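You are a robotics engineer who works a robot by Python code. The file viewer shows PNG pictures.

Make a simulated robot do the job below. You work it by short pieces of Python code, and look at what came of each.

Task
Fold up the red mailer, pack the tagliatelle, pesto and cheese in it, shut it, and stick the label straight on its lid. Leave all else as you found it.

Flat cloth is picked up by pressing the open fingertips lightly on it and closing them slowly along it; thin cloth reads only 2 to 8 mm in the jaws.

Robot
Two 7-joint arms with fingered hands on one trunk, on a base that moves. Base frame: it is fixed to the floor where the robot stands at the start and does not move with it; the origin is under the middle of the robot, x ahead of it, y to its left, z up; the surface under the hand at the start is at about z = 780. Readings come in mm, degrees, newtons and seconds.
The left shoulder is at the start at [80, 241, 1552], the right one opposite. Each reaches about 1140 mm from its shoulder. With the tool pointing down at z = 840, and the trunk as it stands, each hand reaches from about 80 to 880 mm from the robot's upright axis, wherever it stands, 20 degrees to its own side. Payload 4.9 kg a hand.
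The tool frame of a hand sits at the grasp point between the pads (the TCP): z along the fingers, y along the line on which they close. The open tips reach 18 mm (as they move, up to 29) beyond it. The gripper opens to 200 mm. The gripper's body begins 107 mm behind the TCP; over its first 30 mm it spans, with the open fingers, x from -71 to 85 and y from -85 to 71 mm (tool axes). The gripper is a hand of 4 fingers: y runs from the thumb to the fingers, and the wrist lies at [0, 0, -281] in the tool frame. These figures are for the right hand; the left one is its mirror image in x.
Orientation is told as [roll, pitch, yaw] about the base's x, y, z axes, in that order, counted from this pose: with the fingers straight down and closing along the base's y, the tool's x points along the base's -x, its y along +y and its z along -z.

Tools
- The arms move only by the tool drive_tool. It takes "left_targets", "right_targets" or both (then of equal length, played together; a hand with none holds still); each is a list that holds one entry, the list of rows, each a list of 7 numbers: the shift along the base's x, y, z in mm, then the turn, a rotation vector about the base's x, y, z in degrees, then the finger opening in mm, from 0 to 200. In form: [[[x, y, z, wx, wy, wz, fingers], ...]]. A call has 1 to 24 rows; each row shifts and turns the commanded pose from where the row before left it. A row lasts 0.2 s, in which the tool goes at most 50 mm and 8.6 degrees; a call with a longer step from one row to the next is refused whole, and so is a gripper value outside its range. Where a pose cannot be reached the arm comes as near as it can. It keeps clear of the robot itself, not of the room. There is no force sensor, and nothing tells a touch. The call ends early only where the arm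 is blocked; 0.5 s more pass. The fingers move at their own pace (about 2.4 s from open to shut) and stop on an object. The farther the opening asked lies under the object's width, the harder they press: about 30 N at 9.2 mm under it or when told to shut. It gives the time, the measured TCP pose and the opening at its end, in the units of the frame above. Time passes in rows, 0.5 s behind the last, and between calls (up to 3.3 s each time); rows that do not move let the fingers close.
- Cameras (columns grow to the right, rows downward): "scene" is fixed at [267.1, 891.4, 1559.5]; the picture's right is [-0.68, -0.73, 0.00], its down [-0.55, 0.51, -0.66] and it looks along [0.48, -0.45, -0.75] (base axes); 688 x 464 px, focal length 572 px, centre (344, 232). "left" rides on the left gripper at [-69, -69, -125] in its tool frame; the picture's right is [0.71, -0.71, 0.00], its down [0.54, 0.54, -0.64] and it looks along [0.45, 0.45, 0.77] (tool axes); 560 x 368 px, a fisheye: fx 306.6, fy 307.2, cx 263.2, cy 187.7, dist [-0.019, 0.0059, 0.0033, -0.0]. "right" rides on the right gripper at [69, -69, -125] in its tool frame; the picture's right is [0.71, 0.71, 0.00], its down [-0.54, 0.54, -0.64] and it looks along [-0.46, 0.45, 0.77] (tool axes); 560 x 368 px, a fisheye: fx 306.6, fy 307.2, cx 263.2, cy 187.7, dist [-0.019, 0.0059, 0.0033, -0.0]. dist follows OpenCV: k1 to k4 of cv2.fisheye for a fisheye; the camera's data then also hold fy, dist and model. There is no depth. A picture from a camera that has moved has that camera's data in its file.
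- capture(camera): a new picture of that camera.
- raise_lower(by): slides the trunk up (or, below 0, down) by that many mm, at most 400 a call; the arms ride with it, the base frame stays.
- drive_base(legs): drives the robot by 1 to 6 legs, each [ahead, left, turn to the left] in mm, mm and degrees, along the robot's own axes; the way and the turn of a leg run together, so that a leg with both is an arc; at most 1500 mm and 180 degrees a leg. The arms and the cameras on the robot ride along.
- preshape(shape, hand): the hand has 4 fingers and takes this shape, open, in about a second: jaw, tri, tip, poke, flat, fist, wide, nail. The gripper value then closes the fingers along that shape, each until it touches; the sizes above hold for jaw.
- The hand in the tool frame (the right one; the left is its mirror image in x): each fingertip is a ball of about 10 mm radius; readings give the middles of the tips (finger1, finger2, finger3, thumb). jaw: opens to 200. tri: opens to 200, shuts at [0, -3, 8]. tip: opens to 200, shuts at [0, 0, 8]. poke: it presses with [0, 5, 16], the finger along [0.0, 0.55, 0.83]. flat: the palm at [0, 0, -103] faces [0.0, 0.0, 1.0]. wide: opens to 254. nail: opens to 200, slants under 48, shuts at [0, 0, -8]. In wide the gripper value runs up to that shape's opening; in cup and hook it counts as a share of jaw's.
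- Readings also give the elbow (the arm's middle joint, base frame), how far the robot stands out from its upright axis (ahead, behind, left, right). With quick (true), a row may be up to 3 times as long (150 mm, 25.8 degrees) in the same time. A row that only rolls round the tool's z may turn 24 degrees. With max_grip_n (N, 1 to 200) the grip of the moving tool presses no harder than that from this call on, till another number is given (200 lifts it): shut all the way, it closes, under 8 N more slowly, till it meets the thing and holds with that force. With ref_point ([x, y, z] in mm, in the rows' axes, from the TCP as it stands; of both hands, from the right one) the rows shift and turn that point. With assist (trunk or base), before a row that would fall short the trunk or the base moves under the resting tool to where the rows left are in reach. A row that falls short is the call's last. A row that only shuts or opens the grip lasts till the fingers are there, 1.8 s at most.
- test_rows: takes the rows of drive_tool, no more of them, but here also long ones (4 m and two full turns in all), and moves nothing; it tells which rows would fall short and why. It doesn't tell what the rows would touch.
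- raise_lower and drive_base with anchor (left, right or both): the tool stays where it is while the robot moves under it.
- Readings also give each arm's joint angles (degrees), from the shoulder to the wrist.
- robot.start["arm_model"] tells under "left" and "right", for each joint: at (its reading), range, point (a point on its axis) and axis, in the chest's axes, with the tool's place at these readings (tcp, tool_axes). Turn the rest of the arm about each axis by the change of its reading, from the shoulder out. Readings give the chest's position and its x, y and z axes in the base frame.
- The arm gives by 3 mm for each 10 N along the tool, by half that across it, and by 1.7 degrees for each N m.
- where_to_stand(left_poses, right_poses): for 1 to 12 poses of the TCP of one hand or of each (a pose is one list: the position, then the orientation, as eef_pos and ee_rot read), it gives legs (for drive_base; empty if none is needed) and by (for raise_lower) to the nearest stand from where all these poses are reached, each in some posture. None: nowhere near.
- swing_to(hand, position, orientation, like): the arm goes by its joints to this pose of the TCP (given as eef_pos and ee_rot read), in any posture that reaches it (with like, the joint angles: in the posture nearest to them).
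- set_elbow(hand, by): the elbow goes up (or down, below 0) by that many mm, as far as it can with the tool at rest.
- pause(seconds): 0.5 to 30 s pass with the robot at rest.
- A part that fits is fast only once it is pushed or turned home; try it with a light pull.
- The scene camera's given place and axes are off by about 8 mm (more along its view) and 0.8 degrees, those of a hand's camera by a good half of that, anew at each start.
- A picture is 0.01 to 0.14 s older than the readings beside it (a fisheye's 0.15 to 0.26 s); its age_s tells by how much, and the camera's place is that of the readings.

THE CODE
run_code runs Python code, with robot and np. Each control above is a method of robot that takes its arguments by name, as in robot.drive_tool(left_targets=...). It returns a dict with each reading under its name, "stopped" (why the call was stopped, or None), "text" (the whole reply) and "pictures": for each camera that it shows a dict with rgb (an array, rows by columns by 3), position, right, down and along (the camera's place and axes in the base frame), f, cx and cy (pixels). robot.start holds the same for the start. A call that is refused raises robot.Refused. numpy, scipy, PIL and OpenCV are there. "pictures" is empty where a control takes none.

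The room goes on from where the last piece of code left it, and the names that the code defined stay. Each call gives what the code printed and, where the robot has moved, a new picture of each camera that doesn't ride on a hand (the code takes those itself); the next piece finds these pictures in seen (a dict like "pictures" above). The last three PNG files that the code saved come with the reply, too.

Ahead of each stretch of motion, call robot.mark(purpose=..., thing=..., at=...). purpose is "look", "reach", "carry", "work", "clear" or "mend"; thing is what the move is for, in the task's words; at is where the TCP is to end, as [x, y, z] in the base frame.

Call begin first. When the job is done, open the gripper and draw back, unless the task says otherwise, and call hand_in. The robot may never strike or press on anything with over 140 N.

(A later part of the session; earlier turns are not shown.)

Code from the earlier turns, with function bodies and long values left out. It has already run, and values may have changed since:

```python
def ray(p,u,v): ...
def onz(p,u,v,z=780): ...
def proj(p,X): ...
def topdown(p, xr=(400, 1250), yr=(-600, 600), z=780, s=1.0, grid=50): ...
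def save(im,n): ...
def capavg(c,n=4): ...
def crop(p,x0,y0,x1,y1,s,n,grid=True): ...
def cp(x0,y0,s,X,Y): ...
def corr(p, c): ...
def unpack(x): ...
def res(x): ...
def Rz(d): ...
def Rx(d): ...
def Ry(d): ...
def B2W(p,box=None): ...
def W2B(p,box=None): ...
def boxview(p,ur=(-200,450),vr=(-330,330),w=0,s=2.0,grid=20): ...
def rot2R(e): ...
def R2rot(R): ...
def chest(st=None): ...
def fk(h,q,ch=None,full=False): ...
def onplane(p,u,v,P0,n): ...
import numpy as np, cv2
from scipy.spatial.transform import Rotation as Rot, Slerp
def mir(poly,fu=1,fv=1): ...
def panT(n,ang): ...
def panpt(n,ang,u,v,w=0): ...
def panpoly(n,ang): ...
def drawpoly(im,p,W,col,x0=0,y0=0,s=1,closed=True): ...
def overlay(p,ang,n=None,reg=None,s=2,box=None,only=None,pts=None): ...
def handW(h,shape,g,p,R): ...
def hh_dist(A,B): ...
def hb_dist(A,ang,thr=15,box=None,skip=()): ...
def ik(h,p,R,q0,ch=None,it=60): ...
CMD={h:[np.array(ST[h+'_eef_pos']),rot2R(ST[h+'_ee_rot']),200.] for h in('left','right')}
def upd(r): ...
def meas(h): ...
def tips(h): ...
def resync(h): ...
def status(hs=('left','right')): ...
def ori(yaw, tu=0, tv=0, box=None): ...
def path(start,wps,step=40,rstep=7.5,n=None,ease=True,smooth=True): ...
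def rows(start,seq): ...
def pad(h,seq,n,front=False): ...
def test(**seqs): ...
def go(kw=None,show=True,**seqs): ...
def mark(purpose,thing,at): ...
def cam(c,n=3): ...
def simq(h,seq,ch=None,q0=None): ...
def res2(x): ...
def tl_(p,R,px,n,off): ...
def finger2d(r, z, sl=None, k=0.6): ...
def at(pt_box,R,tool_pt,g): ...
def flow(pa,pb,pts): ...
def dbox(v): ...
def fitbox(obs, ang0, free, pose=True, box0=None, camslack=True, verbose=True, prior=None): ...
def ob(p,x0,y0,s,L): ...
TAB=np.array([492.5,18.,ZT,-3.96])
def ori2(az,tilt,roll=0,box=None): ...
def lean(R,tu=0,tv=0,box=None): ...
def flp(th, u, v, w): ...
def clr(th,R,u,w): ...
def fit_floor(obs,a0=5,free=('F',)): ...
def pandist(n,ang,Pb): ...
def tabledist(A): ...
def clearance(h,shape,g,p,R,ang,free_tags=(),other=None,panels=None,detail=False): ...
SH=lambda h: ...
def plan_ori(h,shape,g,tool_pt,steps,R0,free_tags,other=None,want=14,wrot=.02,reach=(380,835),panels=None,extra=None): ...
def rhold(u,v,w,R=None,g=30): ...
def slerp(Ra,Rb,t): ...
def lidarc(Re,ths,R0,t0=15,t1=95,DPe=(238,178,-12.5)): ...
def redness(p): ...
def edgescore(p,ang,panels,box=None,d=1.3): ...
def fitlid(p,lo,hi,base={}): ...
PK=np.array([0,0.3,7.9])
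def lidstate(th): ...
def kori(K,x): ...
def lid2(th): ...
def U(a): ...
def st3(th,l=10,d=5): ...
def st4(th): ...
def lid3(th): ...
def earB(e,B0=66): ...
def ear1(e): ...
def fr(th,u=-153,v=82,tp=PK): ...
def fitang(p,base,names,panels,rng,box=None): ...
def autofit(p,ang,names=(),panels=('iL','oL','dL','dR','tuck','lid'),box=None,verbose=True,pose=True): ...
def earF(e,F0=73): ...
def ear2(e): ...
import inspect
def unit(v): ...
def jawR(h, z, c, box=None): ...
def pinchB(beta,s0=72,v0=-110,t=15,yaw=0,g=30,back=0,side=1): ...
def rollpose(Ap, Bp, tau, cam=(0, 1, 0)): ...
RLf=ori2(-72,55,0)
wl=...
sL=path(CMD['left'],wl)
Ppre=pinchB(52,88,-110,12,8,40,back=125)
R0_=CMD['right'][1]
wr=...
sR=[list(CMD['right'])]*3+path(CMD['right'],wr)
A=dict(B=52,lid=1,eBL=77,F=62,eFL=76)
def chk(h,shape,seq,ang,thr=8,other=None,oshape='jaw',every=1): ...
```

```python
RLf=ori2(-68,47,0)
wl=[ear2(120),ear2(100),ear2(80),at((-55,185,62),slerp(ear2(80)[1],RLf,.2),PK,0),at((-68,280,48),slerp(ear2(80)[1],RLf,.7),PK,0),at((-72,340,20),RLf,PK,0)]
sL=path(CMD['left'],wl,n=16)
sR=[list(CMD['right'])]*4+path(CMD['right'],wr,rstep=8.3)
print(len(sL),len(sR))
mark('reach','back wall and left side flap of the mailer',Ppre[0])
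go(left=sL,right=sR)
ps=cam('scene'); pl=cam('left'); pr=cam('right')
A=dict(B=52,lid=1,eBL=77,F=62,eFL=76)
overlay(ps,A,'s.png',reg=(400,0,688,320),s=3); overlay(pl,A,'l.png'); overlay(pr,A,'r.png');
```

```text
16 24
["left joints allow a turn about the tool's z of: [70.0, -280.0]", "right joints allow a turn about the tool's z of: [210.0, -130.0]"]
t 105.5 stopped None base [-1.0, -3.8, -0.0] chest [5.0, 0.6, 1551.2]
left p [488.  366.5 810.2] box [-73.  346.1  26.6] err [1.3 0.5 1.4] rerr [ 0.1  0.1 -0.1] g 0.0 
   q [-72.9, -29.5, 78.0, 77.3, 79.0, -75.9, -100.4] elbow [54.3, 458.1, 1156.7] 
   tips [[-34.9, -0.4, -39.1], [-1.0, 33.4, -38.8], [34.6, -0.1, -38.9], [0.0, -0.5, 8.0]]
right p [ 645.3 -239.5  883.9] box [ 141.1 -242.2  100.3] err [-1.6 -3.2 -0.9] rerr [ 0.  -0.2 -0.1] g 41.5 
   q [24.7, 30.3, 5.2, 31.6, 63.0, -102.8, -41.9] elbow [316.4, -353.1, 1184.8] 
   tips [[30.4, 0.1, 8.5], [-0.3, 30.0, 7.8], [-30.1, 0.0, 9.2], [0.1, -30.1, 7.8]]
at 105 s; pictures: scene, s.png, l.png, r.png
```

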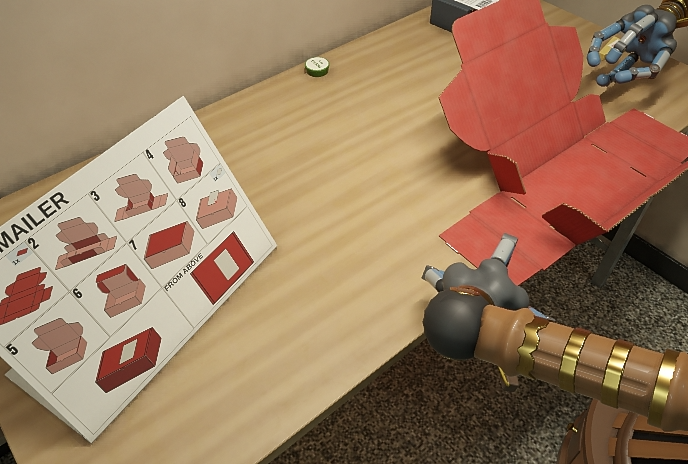

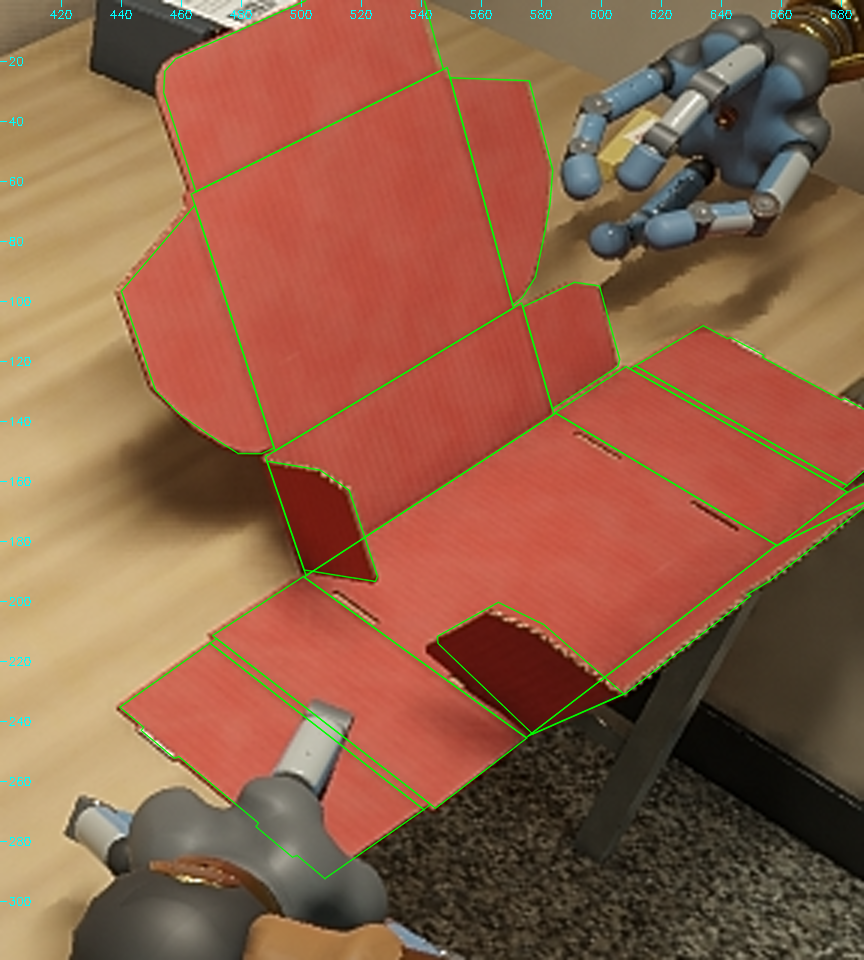

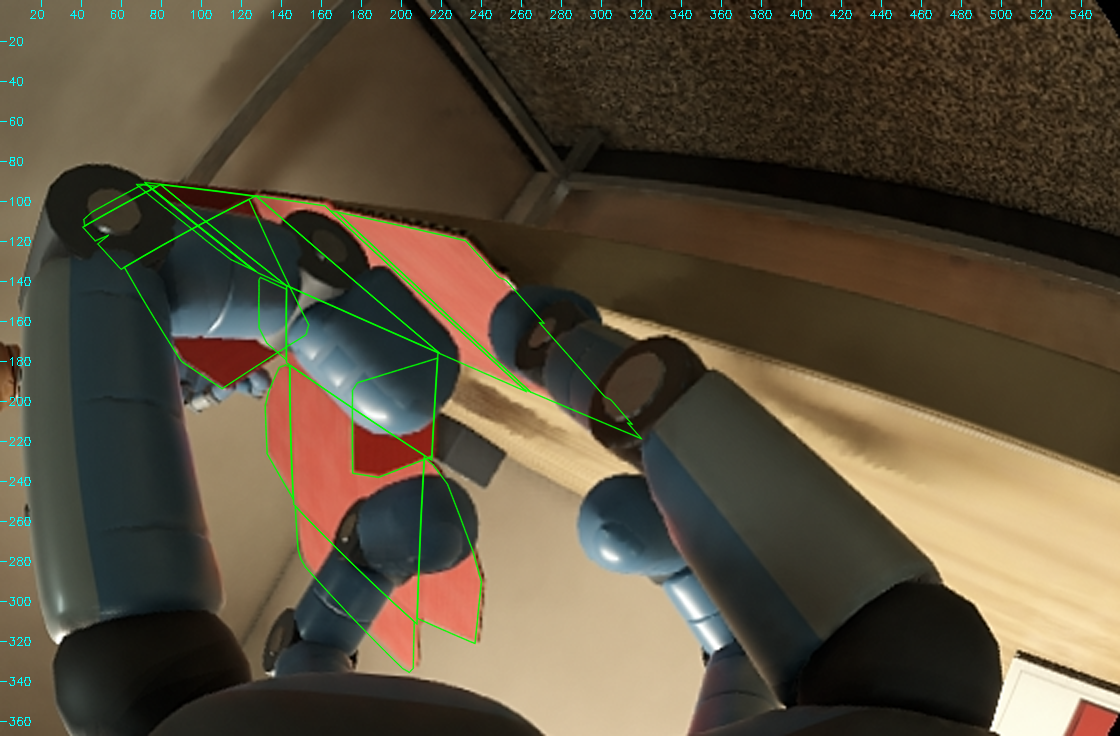

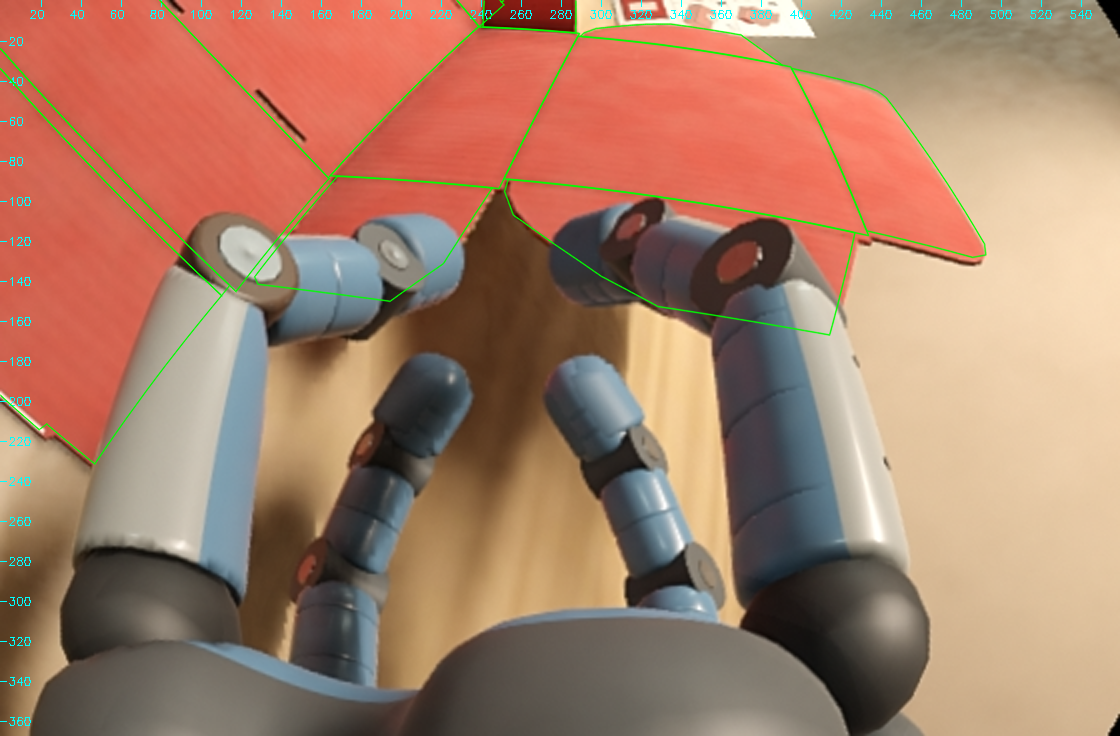

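```python
r=upd(robot.capture(camera='scene')); status()
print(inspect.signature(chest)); c0=chest(); print(c0)
for yaw in (0,2,4):
    P_=pinchB(52,88,-110,14,yaw,36); wr_=P_[0]-281*P_[1][:,2]
    print(yaw,[np.linalg.norm(wr_-SH('right')+[0,0,d]).round() for d in (0,60,80,100,120)])
b,a=autofit(ps,A,names=('B','lid','F'),panels=('iL','oL','dL','dR','tuck','lid','iR','F')); print(b,a)
```

```text
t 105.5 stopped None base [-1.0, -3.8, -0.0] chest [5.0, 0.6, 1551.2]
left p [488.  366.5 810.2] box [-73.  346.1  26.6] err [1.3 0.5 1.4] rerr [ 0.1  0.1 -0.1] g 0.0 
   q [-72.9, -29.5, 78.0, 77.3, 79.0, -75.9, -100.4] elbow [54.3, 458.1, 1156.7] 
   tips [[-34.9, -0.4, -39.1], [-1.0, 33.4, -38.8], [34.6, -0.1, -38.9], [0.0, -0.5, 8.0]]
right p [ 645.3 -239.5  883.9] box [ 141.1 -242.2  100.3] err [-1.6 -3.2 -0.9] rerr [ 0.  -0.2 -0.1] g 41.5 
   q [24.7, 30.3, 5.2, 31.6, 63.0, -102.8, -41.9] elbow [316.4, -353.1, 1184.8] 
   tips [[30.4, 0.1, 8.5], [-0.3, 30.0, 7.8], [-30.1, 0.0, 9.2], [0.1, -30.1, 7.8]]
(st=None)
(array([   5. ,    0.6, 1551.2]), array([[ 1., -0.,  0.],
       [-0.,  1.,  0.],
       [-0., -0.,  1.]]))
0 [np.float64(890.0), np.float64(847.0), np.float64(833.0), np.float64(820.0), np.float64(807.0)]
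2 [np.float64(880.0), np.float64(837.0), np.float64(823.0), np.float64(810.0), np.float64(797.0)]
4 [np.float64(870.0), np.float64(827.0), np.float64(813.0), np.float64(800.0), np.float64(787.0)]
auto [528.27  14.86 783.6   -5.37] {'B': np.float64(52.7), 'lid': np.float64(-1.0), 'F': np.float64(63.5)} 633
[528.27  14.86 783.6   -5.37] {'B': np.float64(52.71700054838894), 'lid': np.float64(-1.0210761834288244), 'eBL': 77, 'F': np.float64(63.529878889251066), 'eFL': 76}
at 105 s; pictures: none, as the robot has not moved
```

```python
BOX=np.array([528.2,14.9,783.6,-5.4])
mark('reach','back wall of the mailer',pinchB(52.3,88,-110,14,0,36)[0])
r=upd(robot.raise_lower(by=-90,anchor='both')); print(r['text'][:300]); status()
```

```text
time_s: 107.3
left_eef_pos: [487.2, 366.7, 809.8]
left_ee_rot: [46.7, -0.2, -163.5]
left_gripper_width: 0.0
left_shape: poke
left_fingertips: [[-34.9, -0.4, -39.1], [-1.0, 33.4, -38.8], [34.6, -0.1, -38.9], [0.0, -0.5, 8.0]]
left_joint angles: [-67.8, -33.1, 76.0, 91.9, 79.3, -80.6, -89.6]
left_elbo
t 107.3 stopped None base [-1.0, -3.8, -0.0] chest [4.5, -0.2, 1463.3]
left p [487.2 366.7 809.8] box [-73.9 346.4  26.2] err [0.5 0.7 1. ] rerr [ 0.2  0.3 -0.1] g 0.0 
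   q [-67.8, -33.1, 76.0, 91.9, 79.3, -80.6, -89.6] elbow [26.9, 474.4, 1081.6] 
   tips [[-34.9, -0.4, -39.1], [-1.0, 33.4, -38.8], [34.6, -0.1, -38.9], [0.0, -0.5, 8.0]]
right p [ 645.3 -238.8  884.6] box [ 140.5 -241.6  101. ] err [-1.6 -2.5 -0.2] rerr [-0.  -0.1  0.1] g 41.5 
   q [22.3, 21.9, 6.8, 58.9, 68.4, -110.2, -23.7] elbow [267.3, -322.8, 1063.6] 
   tips [[30.4, 0.1, 8.5], [-0.3, 30.0, 7.8], [-30.1, 0.0, 9.2], [0.1, -30.1, 7.8]]
at 107 s; pictures: scene
```

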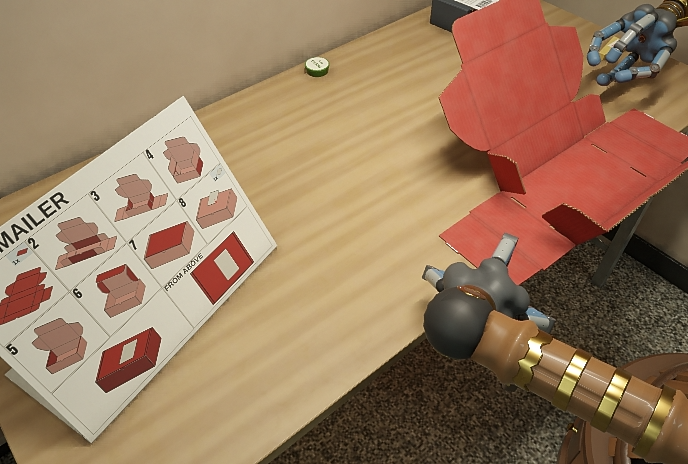

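```python
resync('left'); resync('right')
A=dict(B=52.3,lid=0,eBL=77,F=63.5,eFL=74)
w1=pinchB(52.3,88,-110,14,0,40,back=70); w1[1]=pinchB(52.3,88,-110,14,4,40)[1]
Ppin=pinchB(52.3,88,-110,14,0.5,30)
sR=path(CMD['right'],[w1,Ppin],step=30)
chk('right','jaw',sR,A,thr=10); print(simq('right',sR).round()); test(right=sR);
```

```text
0 [ 145. -229.   97.] 40 {} tab 36 20 
1 [ 151. -204.   89.] 40 {} tab 28 20 
2 [ 151. -180.   82.] 39 {'dR': (9.5, 7)} tab 20 20 
3 [ 148. -154.   76.] 35 {'eBR': (7.1, 37), 'dR': (7.1, 7)} tab 15 20 
4 [ 143. -128.   72.] 32 {'B': (6.5, 37), 'lid': (6.5, 7), 'eBR': (7.3, 37), 'dR': (7.3, 7)} tab 11 20 
5 [ 141. -118.   70.] 30 {'B': (6.0, 27), 'lid': (6.0, 17), 'dR': (9.1, 50)} tab 10 20 
[[  21.   24.    6.   55.   68. -109.  -25.    0.]
 [  19.   25.    5.   51.   68. -107.  -27.    0.]
 [  17.   26.    5.   48.   69. -106.  -28.    0.]
 [  15.   26.    4.   47.   70. -105.  -29.    0.]
 [  13.   26.    4.   45.   71. -103.  -29.    0.]
 [  12.   26.    4.   45.   71. -103.  -29.    0.]]
every row is in reach
right fingertips at the last pose, as now bent (base frame): [[654.0, -103.0, 881.0], [687.0, -106.0, 855.0], [661.0, -114.0, 822.0], [628.0, -111.0, 848.0]]
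at 107 s; pictures: scene
```

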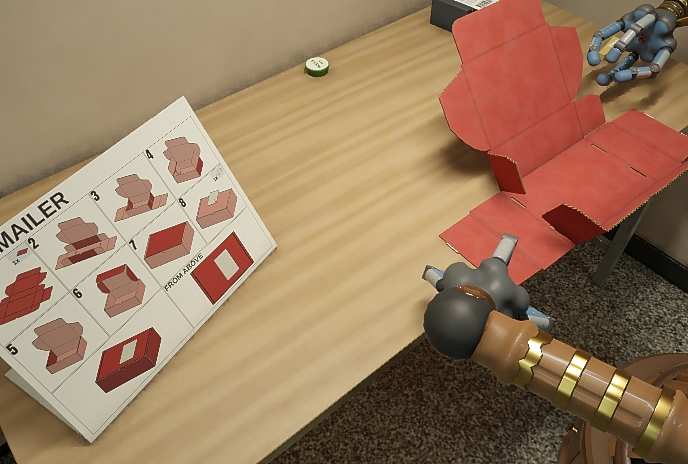

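```python
sR2=sR+[[Ppin[0],Ppin[1],0.]]
go(right=sR2,kw=dict(max_grip_n=25))
ps=cam('scene'); pl=cam('left'); pr=cam('right')
overlay(ps,A,'s.png',reg=(400,0,688,320),s=3); overlay(pr,A,'r.png');
print(W2B(tips('right')).round(1))
```

```text
["right joints allow a turn about the tool's z of: [200.0, -140.0]"]
t 110.1 stopped None base [-1.0, -3.8, -0.0] chest [4.7, 0.3, 1463.8]
left p [488.4 367.5 810.2] box [-72.8 347.3  26.6] err [1.2 0.8 0.4] rerr [-0.3 -0.2  0.1] g 0.0 
   q [-67.8, -33.0, 76.0, 91.7, 79.4, -80.6, -89.8] elbow [26.9, 474.4, 1081.6] 
   tips [[-34.9, -0.4, -39.1], [-1.0, 33.4, -38.8], [34.6, -0.1, -38.9], [0.0, -0.5, 8.0]]
right p [ 656.4 -115.1  853.8] box [ 139.9 -117.4   70.2] err [-1.   0.5  0.1] rerr [ 0.2 -0.1  0.1] g 6.0 
   q [11.9, 24.9, 4.6, 47.5, 71.4, -103.6, -28.3] elbow [298.3, -291.2, 1075.9] 
   tips [[11.4, 0.1, 8.0], [-0.6, 11.6, 7.3], [-12.3, 1.3, 7.8], [0.2, -12.1, 7.5]]
[[ 137.2 -107.6   79.8]
 [ 150.3 -108.4   69.5]
 [ 141.8 -111.7   56.8]
 [ 126.9 -112.1   67.6]]
at 110 s; pictures: scene, s.png, r.png
```

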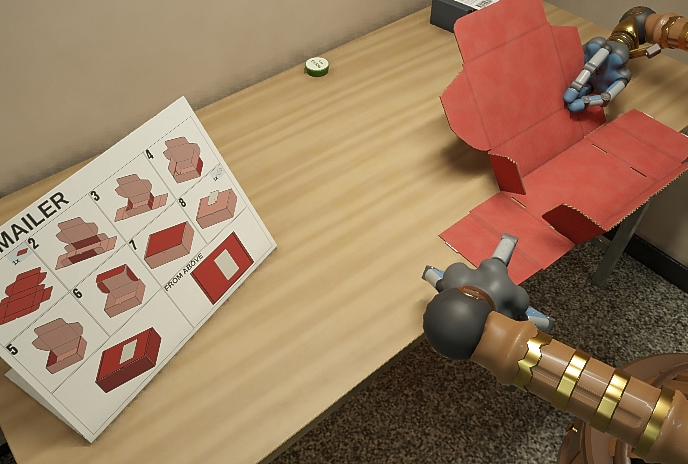

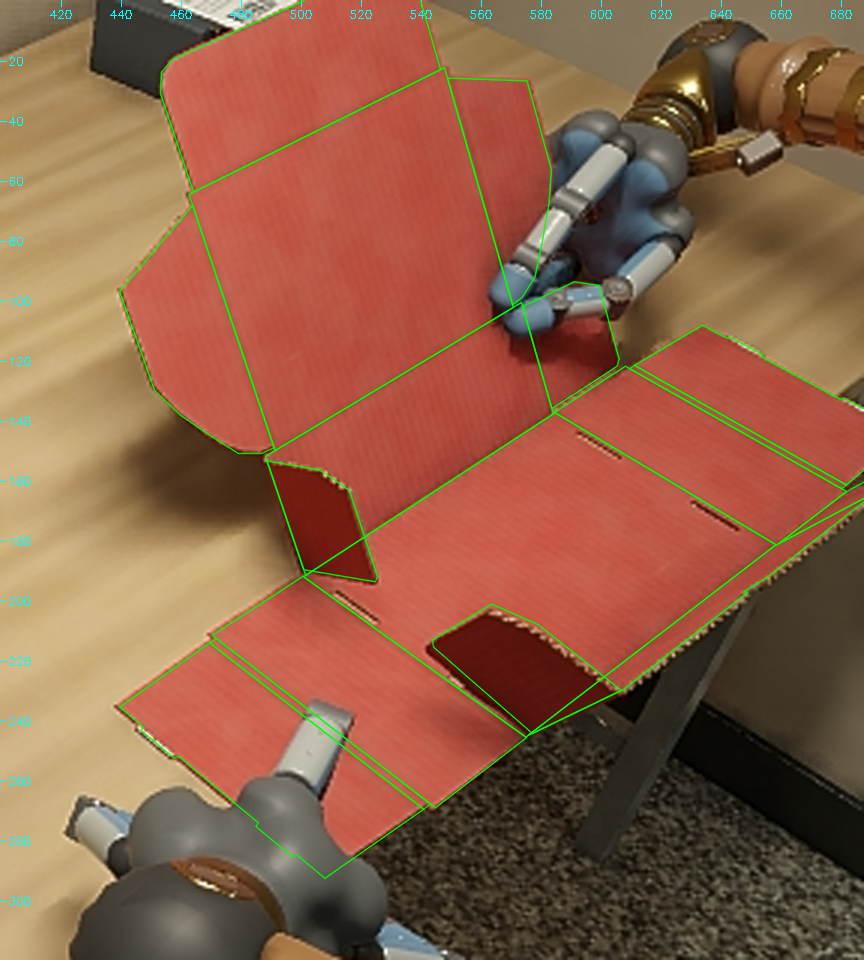

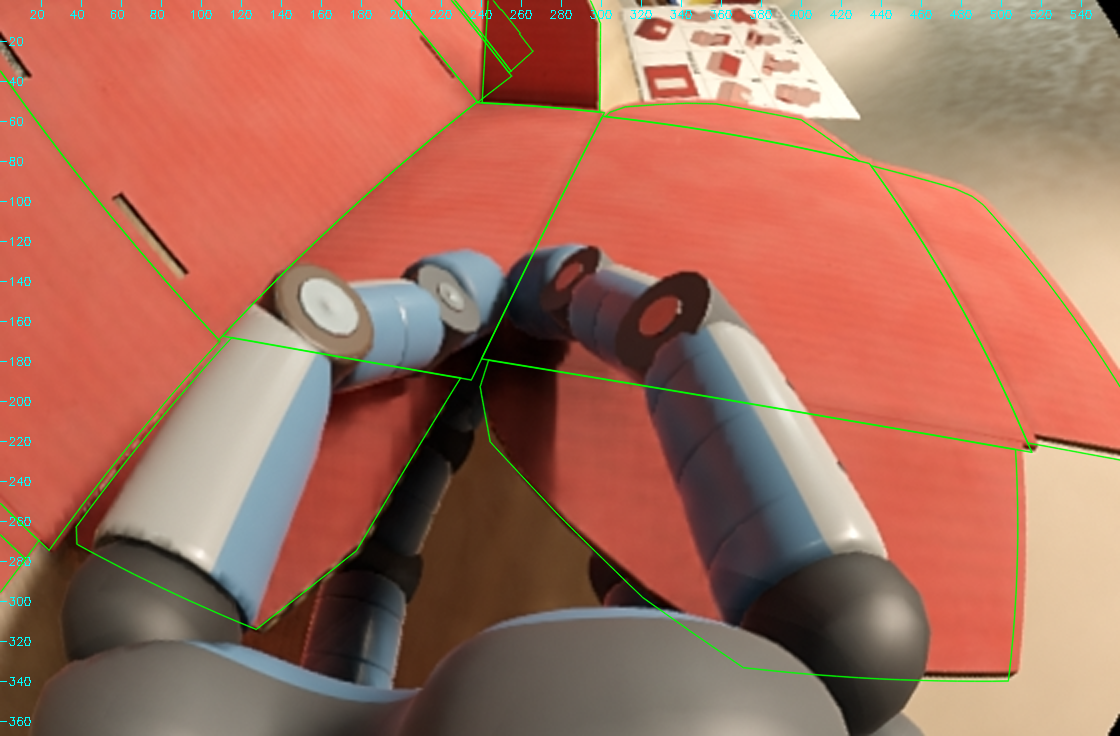

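```python
def rotB(P,ang,pt,axis):
    ax=Rz(BOX[3])@np.array(axis,float); Q=Rot.from_rotvec(np.radians(ang)*ax).as_matrix(); c=B2W(pt)
    return [c+Q@(P[0]-c),Q@P[1],P[2]]
RP0=list(CMD['right'])
def Rb(beta,dz=0.7):
    k=rotB(RP0,-(beta-52.3),(86,0,-1),(0,1,0)); k[0]=k[0]-[0,0,dz]; return k
sR=path(CMD['right'],[Rb(60,.3),Rb(70),Rb(80),Rb(89)],rstep=5)
sL=path(CMD['left'],[at((-72,330,-17),RLf,PK,0)],n=len(sR))
A['B']=88
chk('left','poke',sL,A,every=4); print(simq('right',sR)[-1].round(),W2B(sR[-1][0]))
mark('work','back wall of the mailer',sR[-1][0])
go(left=sL,right=sR)
ps=cam('scene'); pl=cam('left'); pr=cam('right')
overlay(ps,A,'s.png',reg=(400,0,688,320),s=3); overlay(pr,A,'r.png'); overlay(pl,A,'l.png');
```

```text
0 [-74. 346.  24.] 0 {} tab 26 37 
4 [-74. 340.   5.] 0 {} tab 17 37 
8 [-74. 336. -12.] 0 {} tab 2 21 
[ 12.   9.   5.  74.  74. -99. -53.   0.] [  87.59 -117.76   88.1 ]
["left joints allow a turn about the tool's z of: [80.0, -270.0]", "right joints allow a turn about the tool's z of: [220.0, -120.0]"]
t 113.0 stopped None base [-1.0, -3.8, -0.0] chest [4.6, 1.9, 1462.7]
left p [485.3 354.  770.4] box [-74.6 333.6 -13.2] err [-0.6 -1.9 -1.4] rerr [-0.4 -0.2 -0.1] g 0.0 
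   q [-68.0, -30.9, 74.8, 86.8, 78.6, -78.3, -94.0] elbow [34.8, 457.2, 1074.5] 
   tips [[-34.9, -0.4, -39.1], [-1.0, 33.4, -38.8], [34.6, -0.1, -38.9], [0.0, -0.5, 8.0]]
right p [ 605.9 -109.6  871. ] box [  89.1 -116.6   87.4] err [ 1.6  1.  -0.7] rerr [0.2 0.1 0.2] g 6.1 
   q [11.6, 9.2, 5.2, 74.2, 74.1, -99.2, -53.2] elbow [188.2, -264.4, 1029.5] 
   tips [[11.1, -0.2, 7.5], [-0.6, 11.6, 7.3], [-11.2, 1.2, 6.6], [-0.3, -9.9, 6.7]]
at 113 s; pictures: scene, s.png, r.png, l.png
```

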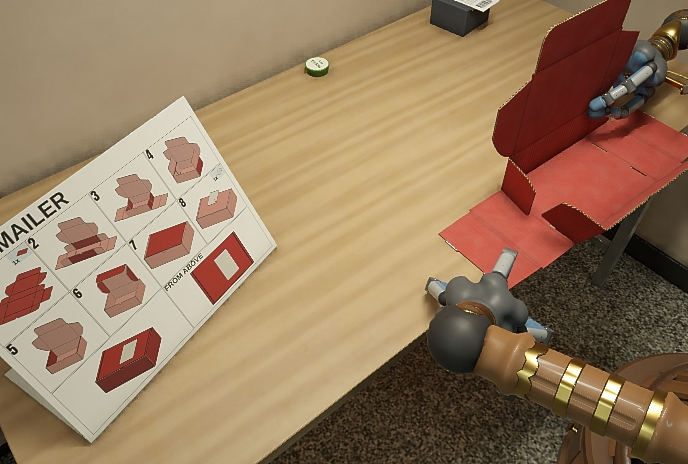

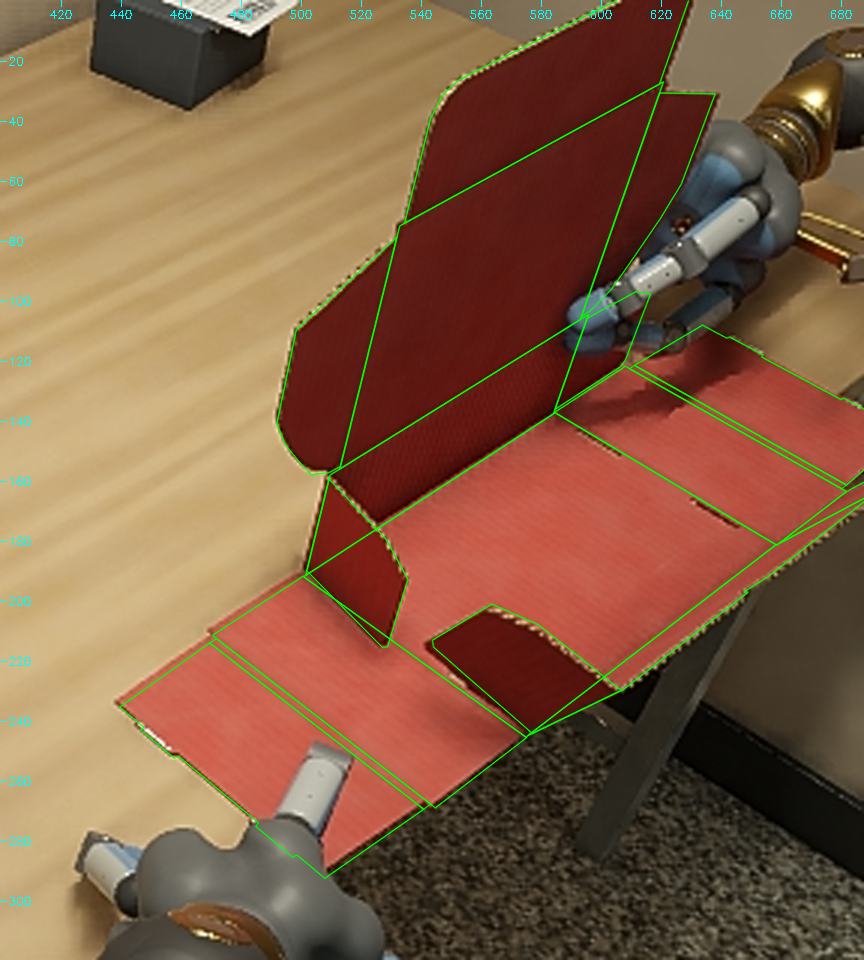

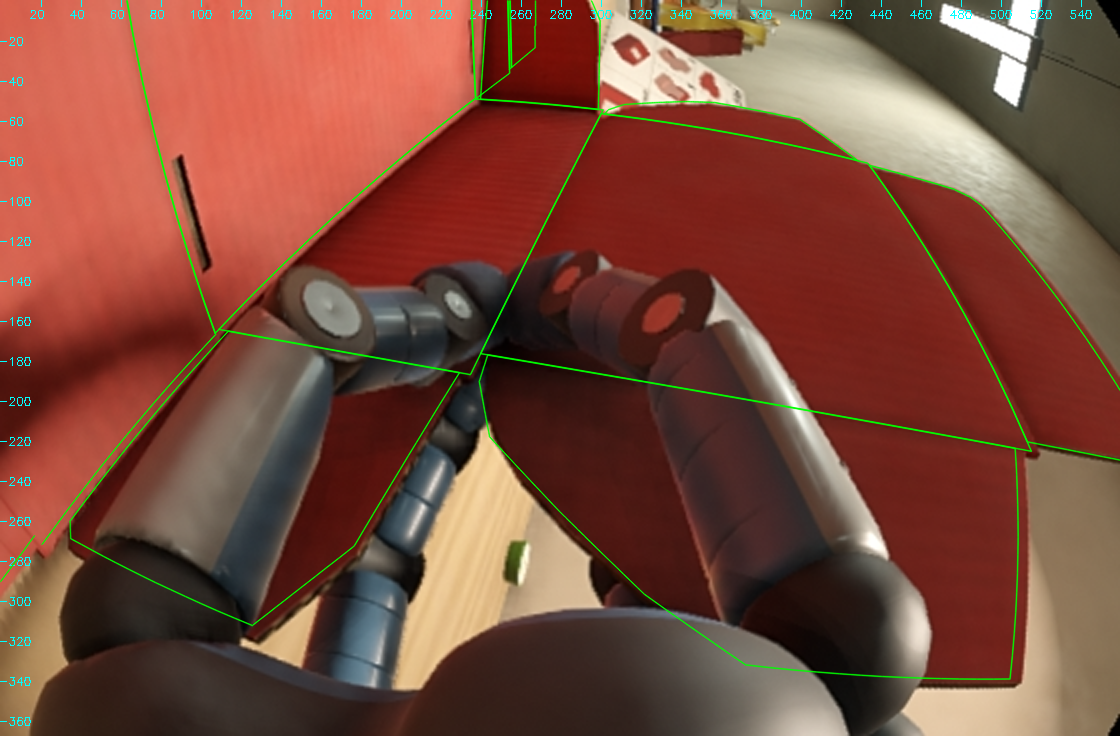

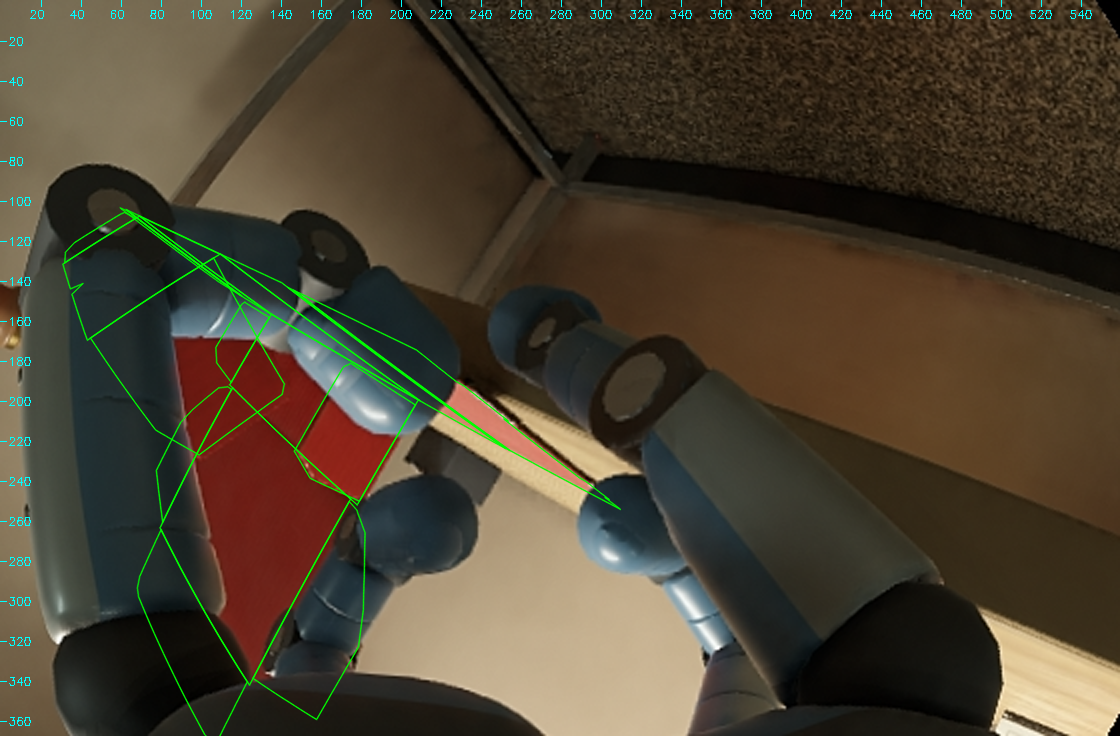

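```python
b,a=autofit(ps,A,names=('B','lid','F'),panels=('iL','oL','dL','dR','tuck','lid','iR','F')); BOX=np.array(b); A.update({k:float(a[k]) for k in('B','lid','F')})
def flapL(th,u=-64,rho=153,R=None,off=11.3):
    t=np.radians(th); return at((u,132+rho*np.cos(t)+off*np.sin(t),-1+rho*np.sin(t)-off*np.cos(t)),RLf if R is None else R,PK,0)
RLu=ori2(-72,50,0)
s1=path(CMD['left'],[at((-66,288,-16),RLf,PK,0)],step=25)
ths=[8,20,35,50,65,78,90]
s2=path(s1[-1],[flapL(t,-65+30*max(0,t-30)/60,R=slerp(RLf,RLu,t/90)) for t in ths],step=28)
def angL(k): 
    q=W2B(k[0]+k[1]@PK); return dict(A,oL=max(0,np.degrees(np.arctan2(q[2]+1,q[1]-132))+4.2))
sL=s1+s2
chk('left','poke',sL,lambda i:angL(sL[i])); print(simq('left',sL)[::3].round()); test(left=sL);
```

```text
auto [530.23  12.22 783.6   -5.65] {'B': np.float64(87.5), 'lid': np.float64(2.6), 'F': np.float64(62.6)} 603
0 [-76. 330. -12.] 0 {} tab 2 21 
1 [-73. 315. -11.] 0 {'iL': (2.2, 37)} tab 2 21 
2 [-70. 300. -11.] 0 {'iL': (-0.8, 32)} tab 3 21 
3 [-68. 294. -11.] 0 {'iL': (-2.8, 32)} tab 3 21 
4 [-68. 292.   2.] 0 {'iL': (-5.6, 32)} tab 8 37 
5 [-67. 289.  26.] 0 {'iL': (-3.2, 37)} tab 22 37 
6 [-67. 284.  51.] 0 {'iL': (-3.4, 37)} tab 44 37 
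7 [-66. 274.  74.] 0 {'iL': (-3.5, 37)} tab 66 37 
8 [-62. 262.  95.] 0 {'iL': (-3.5, 37)} tab 86 37 
9 [-57. 245. 113.] 0 {'iL': (-3.5, 37)} tab 104 37 
10 [-53. 227. 129.] 0 {'iL': (-3.5, 37)} tab 119 37 
11 [-48. 206. 141.] 0 {'iL': (-3.3, 37)} tab 132 37 
12 [-43. 183. 151.] 0 {'iL': (-3.1, 37)} tab 141 37 
13 [-39. 159. 156.] 0 {'iL': (-2.9, 37)} tab 146 37 
14 [-37. 149. 157.] 0 {'iL': (-2.8, 37)} tab 147 37 
[[-69. -31.  75.  87.  78. -78. -93.   0.]
 [-67. -29.  71.  90.  75. -76. -89.   0.]
 [-66. -31.  71.  99.  76. -80. -83.   0.]
 [-67. -31.  72. 108.  76. -82. -74.   0.]
 [-70. -29.  71. 114.  73. -83. -67.   0.]]
every row is in reach
left fingertips at the last pose, as now bent (base frame): [[467.0, 185.0, 966.0], [506.0, 172.0, 992.0], [534.0, 200.0, 966.0], [509.0, 158.0, 936.0]]
at 113 s; pictures: scene
```

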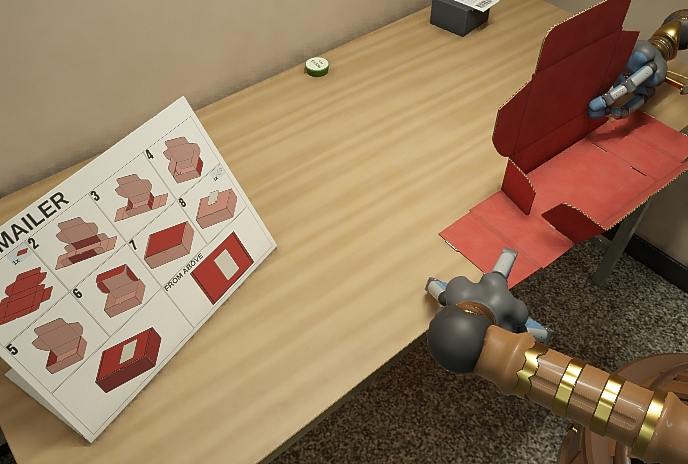

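```python
mark('work','left side wall of the mailer',sL[-1][0])
go(left=sL[:10])
ps=cam('scene'); pl=cam('left'); pr=cam('right')
A2=angL(sL[9]); print(A2)
overlay(ps,A2,'s.png',reg=(400,0,688,320),s=3); overlay(pr,A2,'r.png'); overlay(pl,A2,'l.png');
```

```text
["left joints allow a turn about the tool's z of: [100.0, -250.0]"]
t 115.5 stopped None base [-1.0, -3.8, -0.0] chest [3.5, 2.5, 1461.4]
left p [497.7 261.8 897.5] box [-56.9 245.2 113.9] err [ 0.3 -0.3  0.7] rerr [-0.2  0.   0.2] g 0.0 
   q [-66.4, -31.1, 71.2, 108.7, 76.2, -82.4, -74.2] elbow [27.2, 455.8, 1070.0] 
   tips [[-34.9, -0.4, -39.1], [-1.0, 33.4, -38.8], [34.6, -0.1, -38.9], [-0.1, -1.7, 9.4]]
right p [ 607.  -111.7  870.8] box [  88.6 -115.8   87.2] err [ 2.7 -1.1 -0.9] rerr [ 0.1 -0.1  0.2] g 6.4 
   q [11.7, 9.2, 5.2, 74.5, 74.0, -99.2, -53.3] elbow [192.4, -267.4, 1026.9] 
   tips [[9.8, -0.3, 7.0], [-0.6, 11.6, 7.3], [-11.2, 1.2, 6.6], [-0.3, -9.9, 6.7]]
{'B': 87.50712465860936, 'lid': 2.6142372050092075, 'eBL': 77, 'F': 62.58117196643107, 'eFL': 74, 'oL': np.float64(49.60113234514741)}
at 115 s; pictures: scene, s.png, r.png, l.png
```

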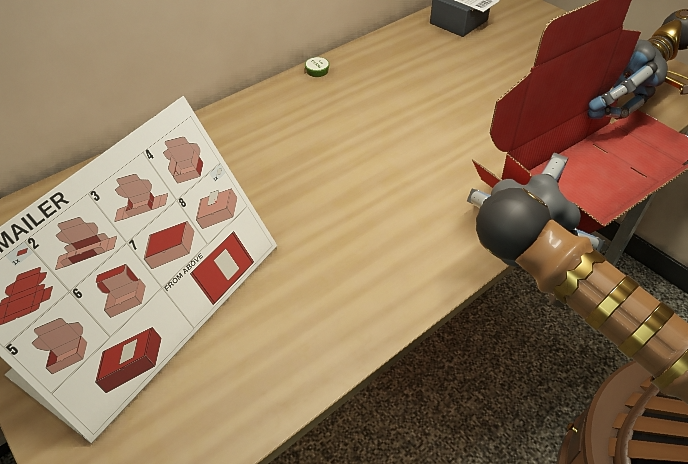

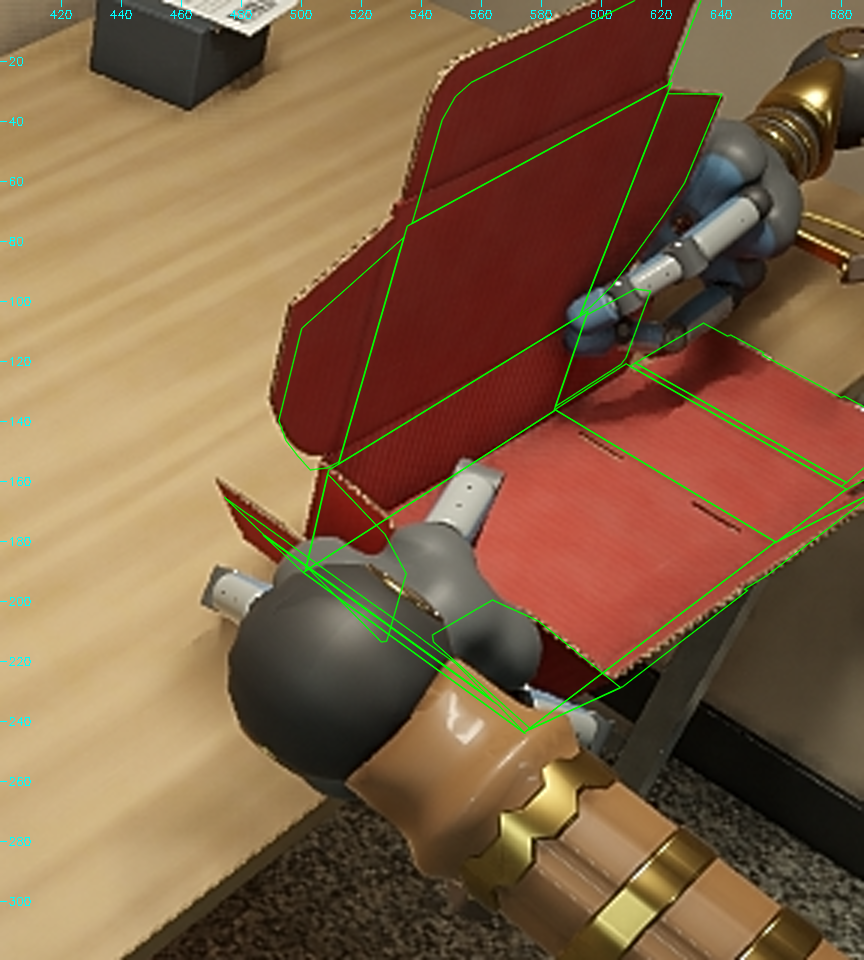

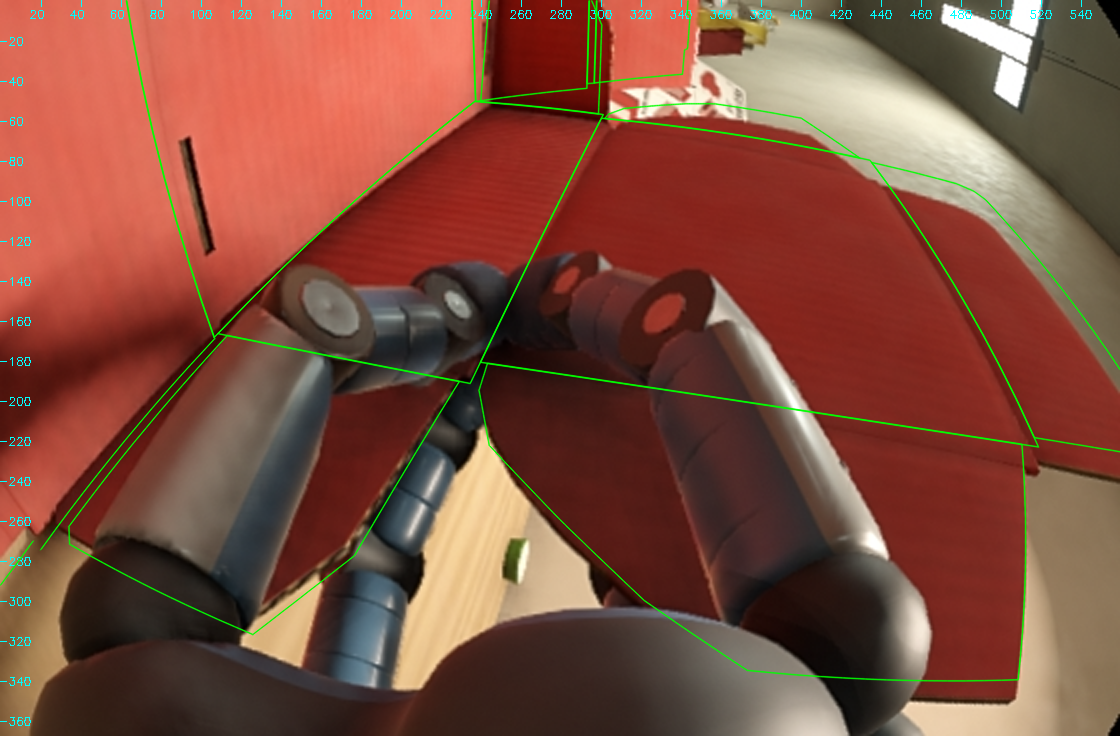

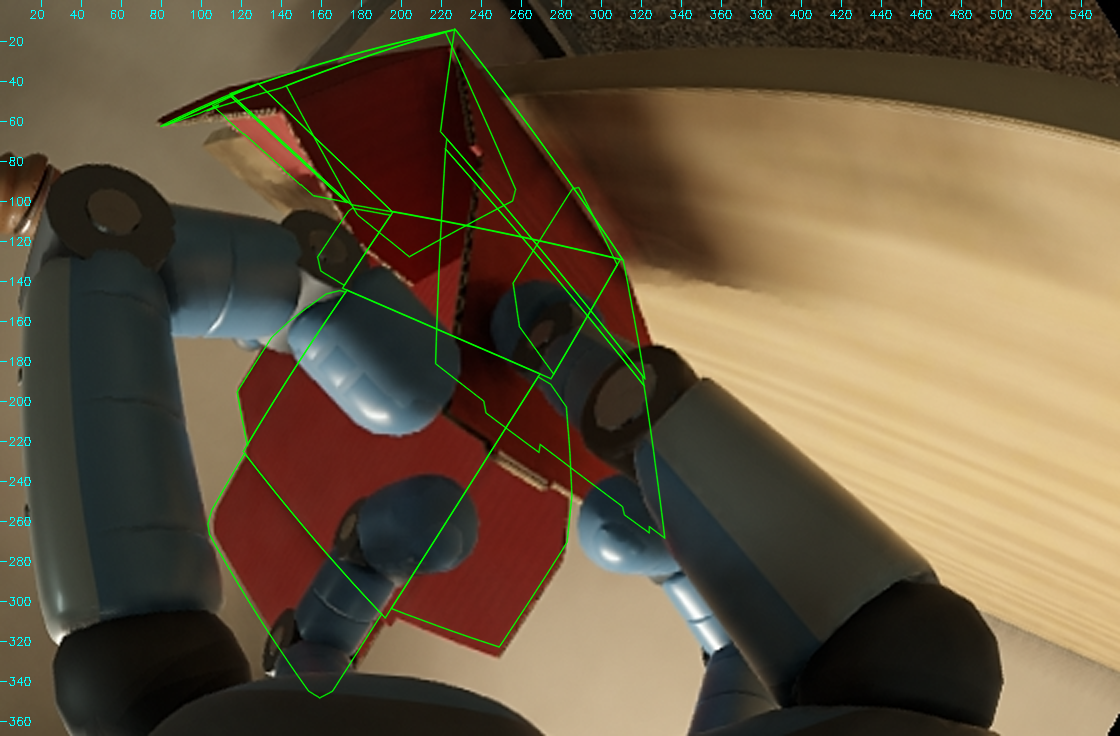

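```python
s3=path(CMD['left'],[flapL(t,-60+30*max(0,t-30)/60,R=slerp(RLf,RLu,t/90)) for t in (65,78,90)],step=25)
go(left=s3)
ps=cam('scene'); pl=cam('left'); pr=cam('right')
A2=dict(A,oL=90,eBL=90,eFL=90)
overlay(ps,A2,'s.png',reg=(400,0,688,320),s=3); overlay(pr,A2,'r.png'); overlay(pl,A2,'l.png');
```

```text
["left joints allow a turn about the tool's z of: [110.0, -240.0]"]
t 117.2 stopped None base [-1.0, -3.8, -0.0] chest [3.6, 2.4, 1461.2]
left p [513.1 163.9 941.7] box [-32.  149.3 158.1] err [-0.   0.   1.3] rerr [-0.3 -0.2  0.1] g 0.0 
   q [-71.8, -27.2, 69.9, 115.9, 71.5, -81.7, -63.9] elbow [57.7, 434.2, 1057.7] 
   tips [[-34.9, -0.4, -39.1], [-1.0, 33.4, -38.8], [34.6, -0.1, -38.9], [-0.2, 2.7, 6.4]]
right p [ 606.5 -111.3  870.5] box [  88.1 -115.4   86.9] err [ 2.2 -0.7 -1.2] rerr [-0.  -0.1  0.4] g 6.3 
   q [11.6, 9.2, 5.1, 74.5, 73.9, -99.3, -53.3] elbow [189.6, -265.4, 1029.1] 
   tips [[9.8, -0.3, 7.0], [-0.6, 11.6, 7.3], [-10.5, 1.2, 8.4], [-0.3, -9.9, 6.7]]
at 117 s; pictures: scene, s.png, r.png, l.png
```

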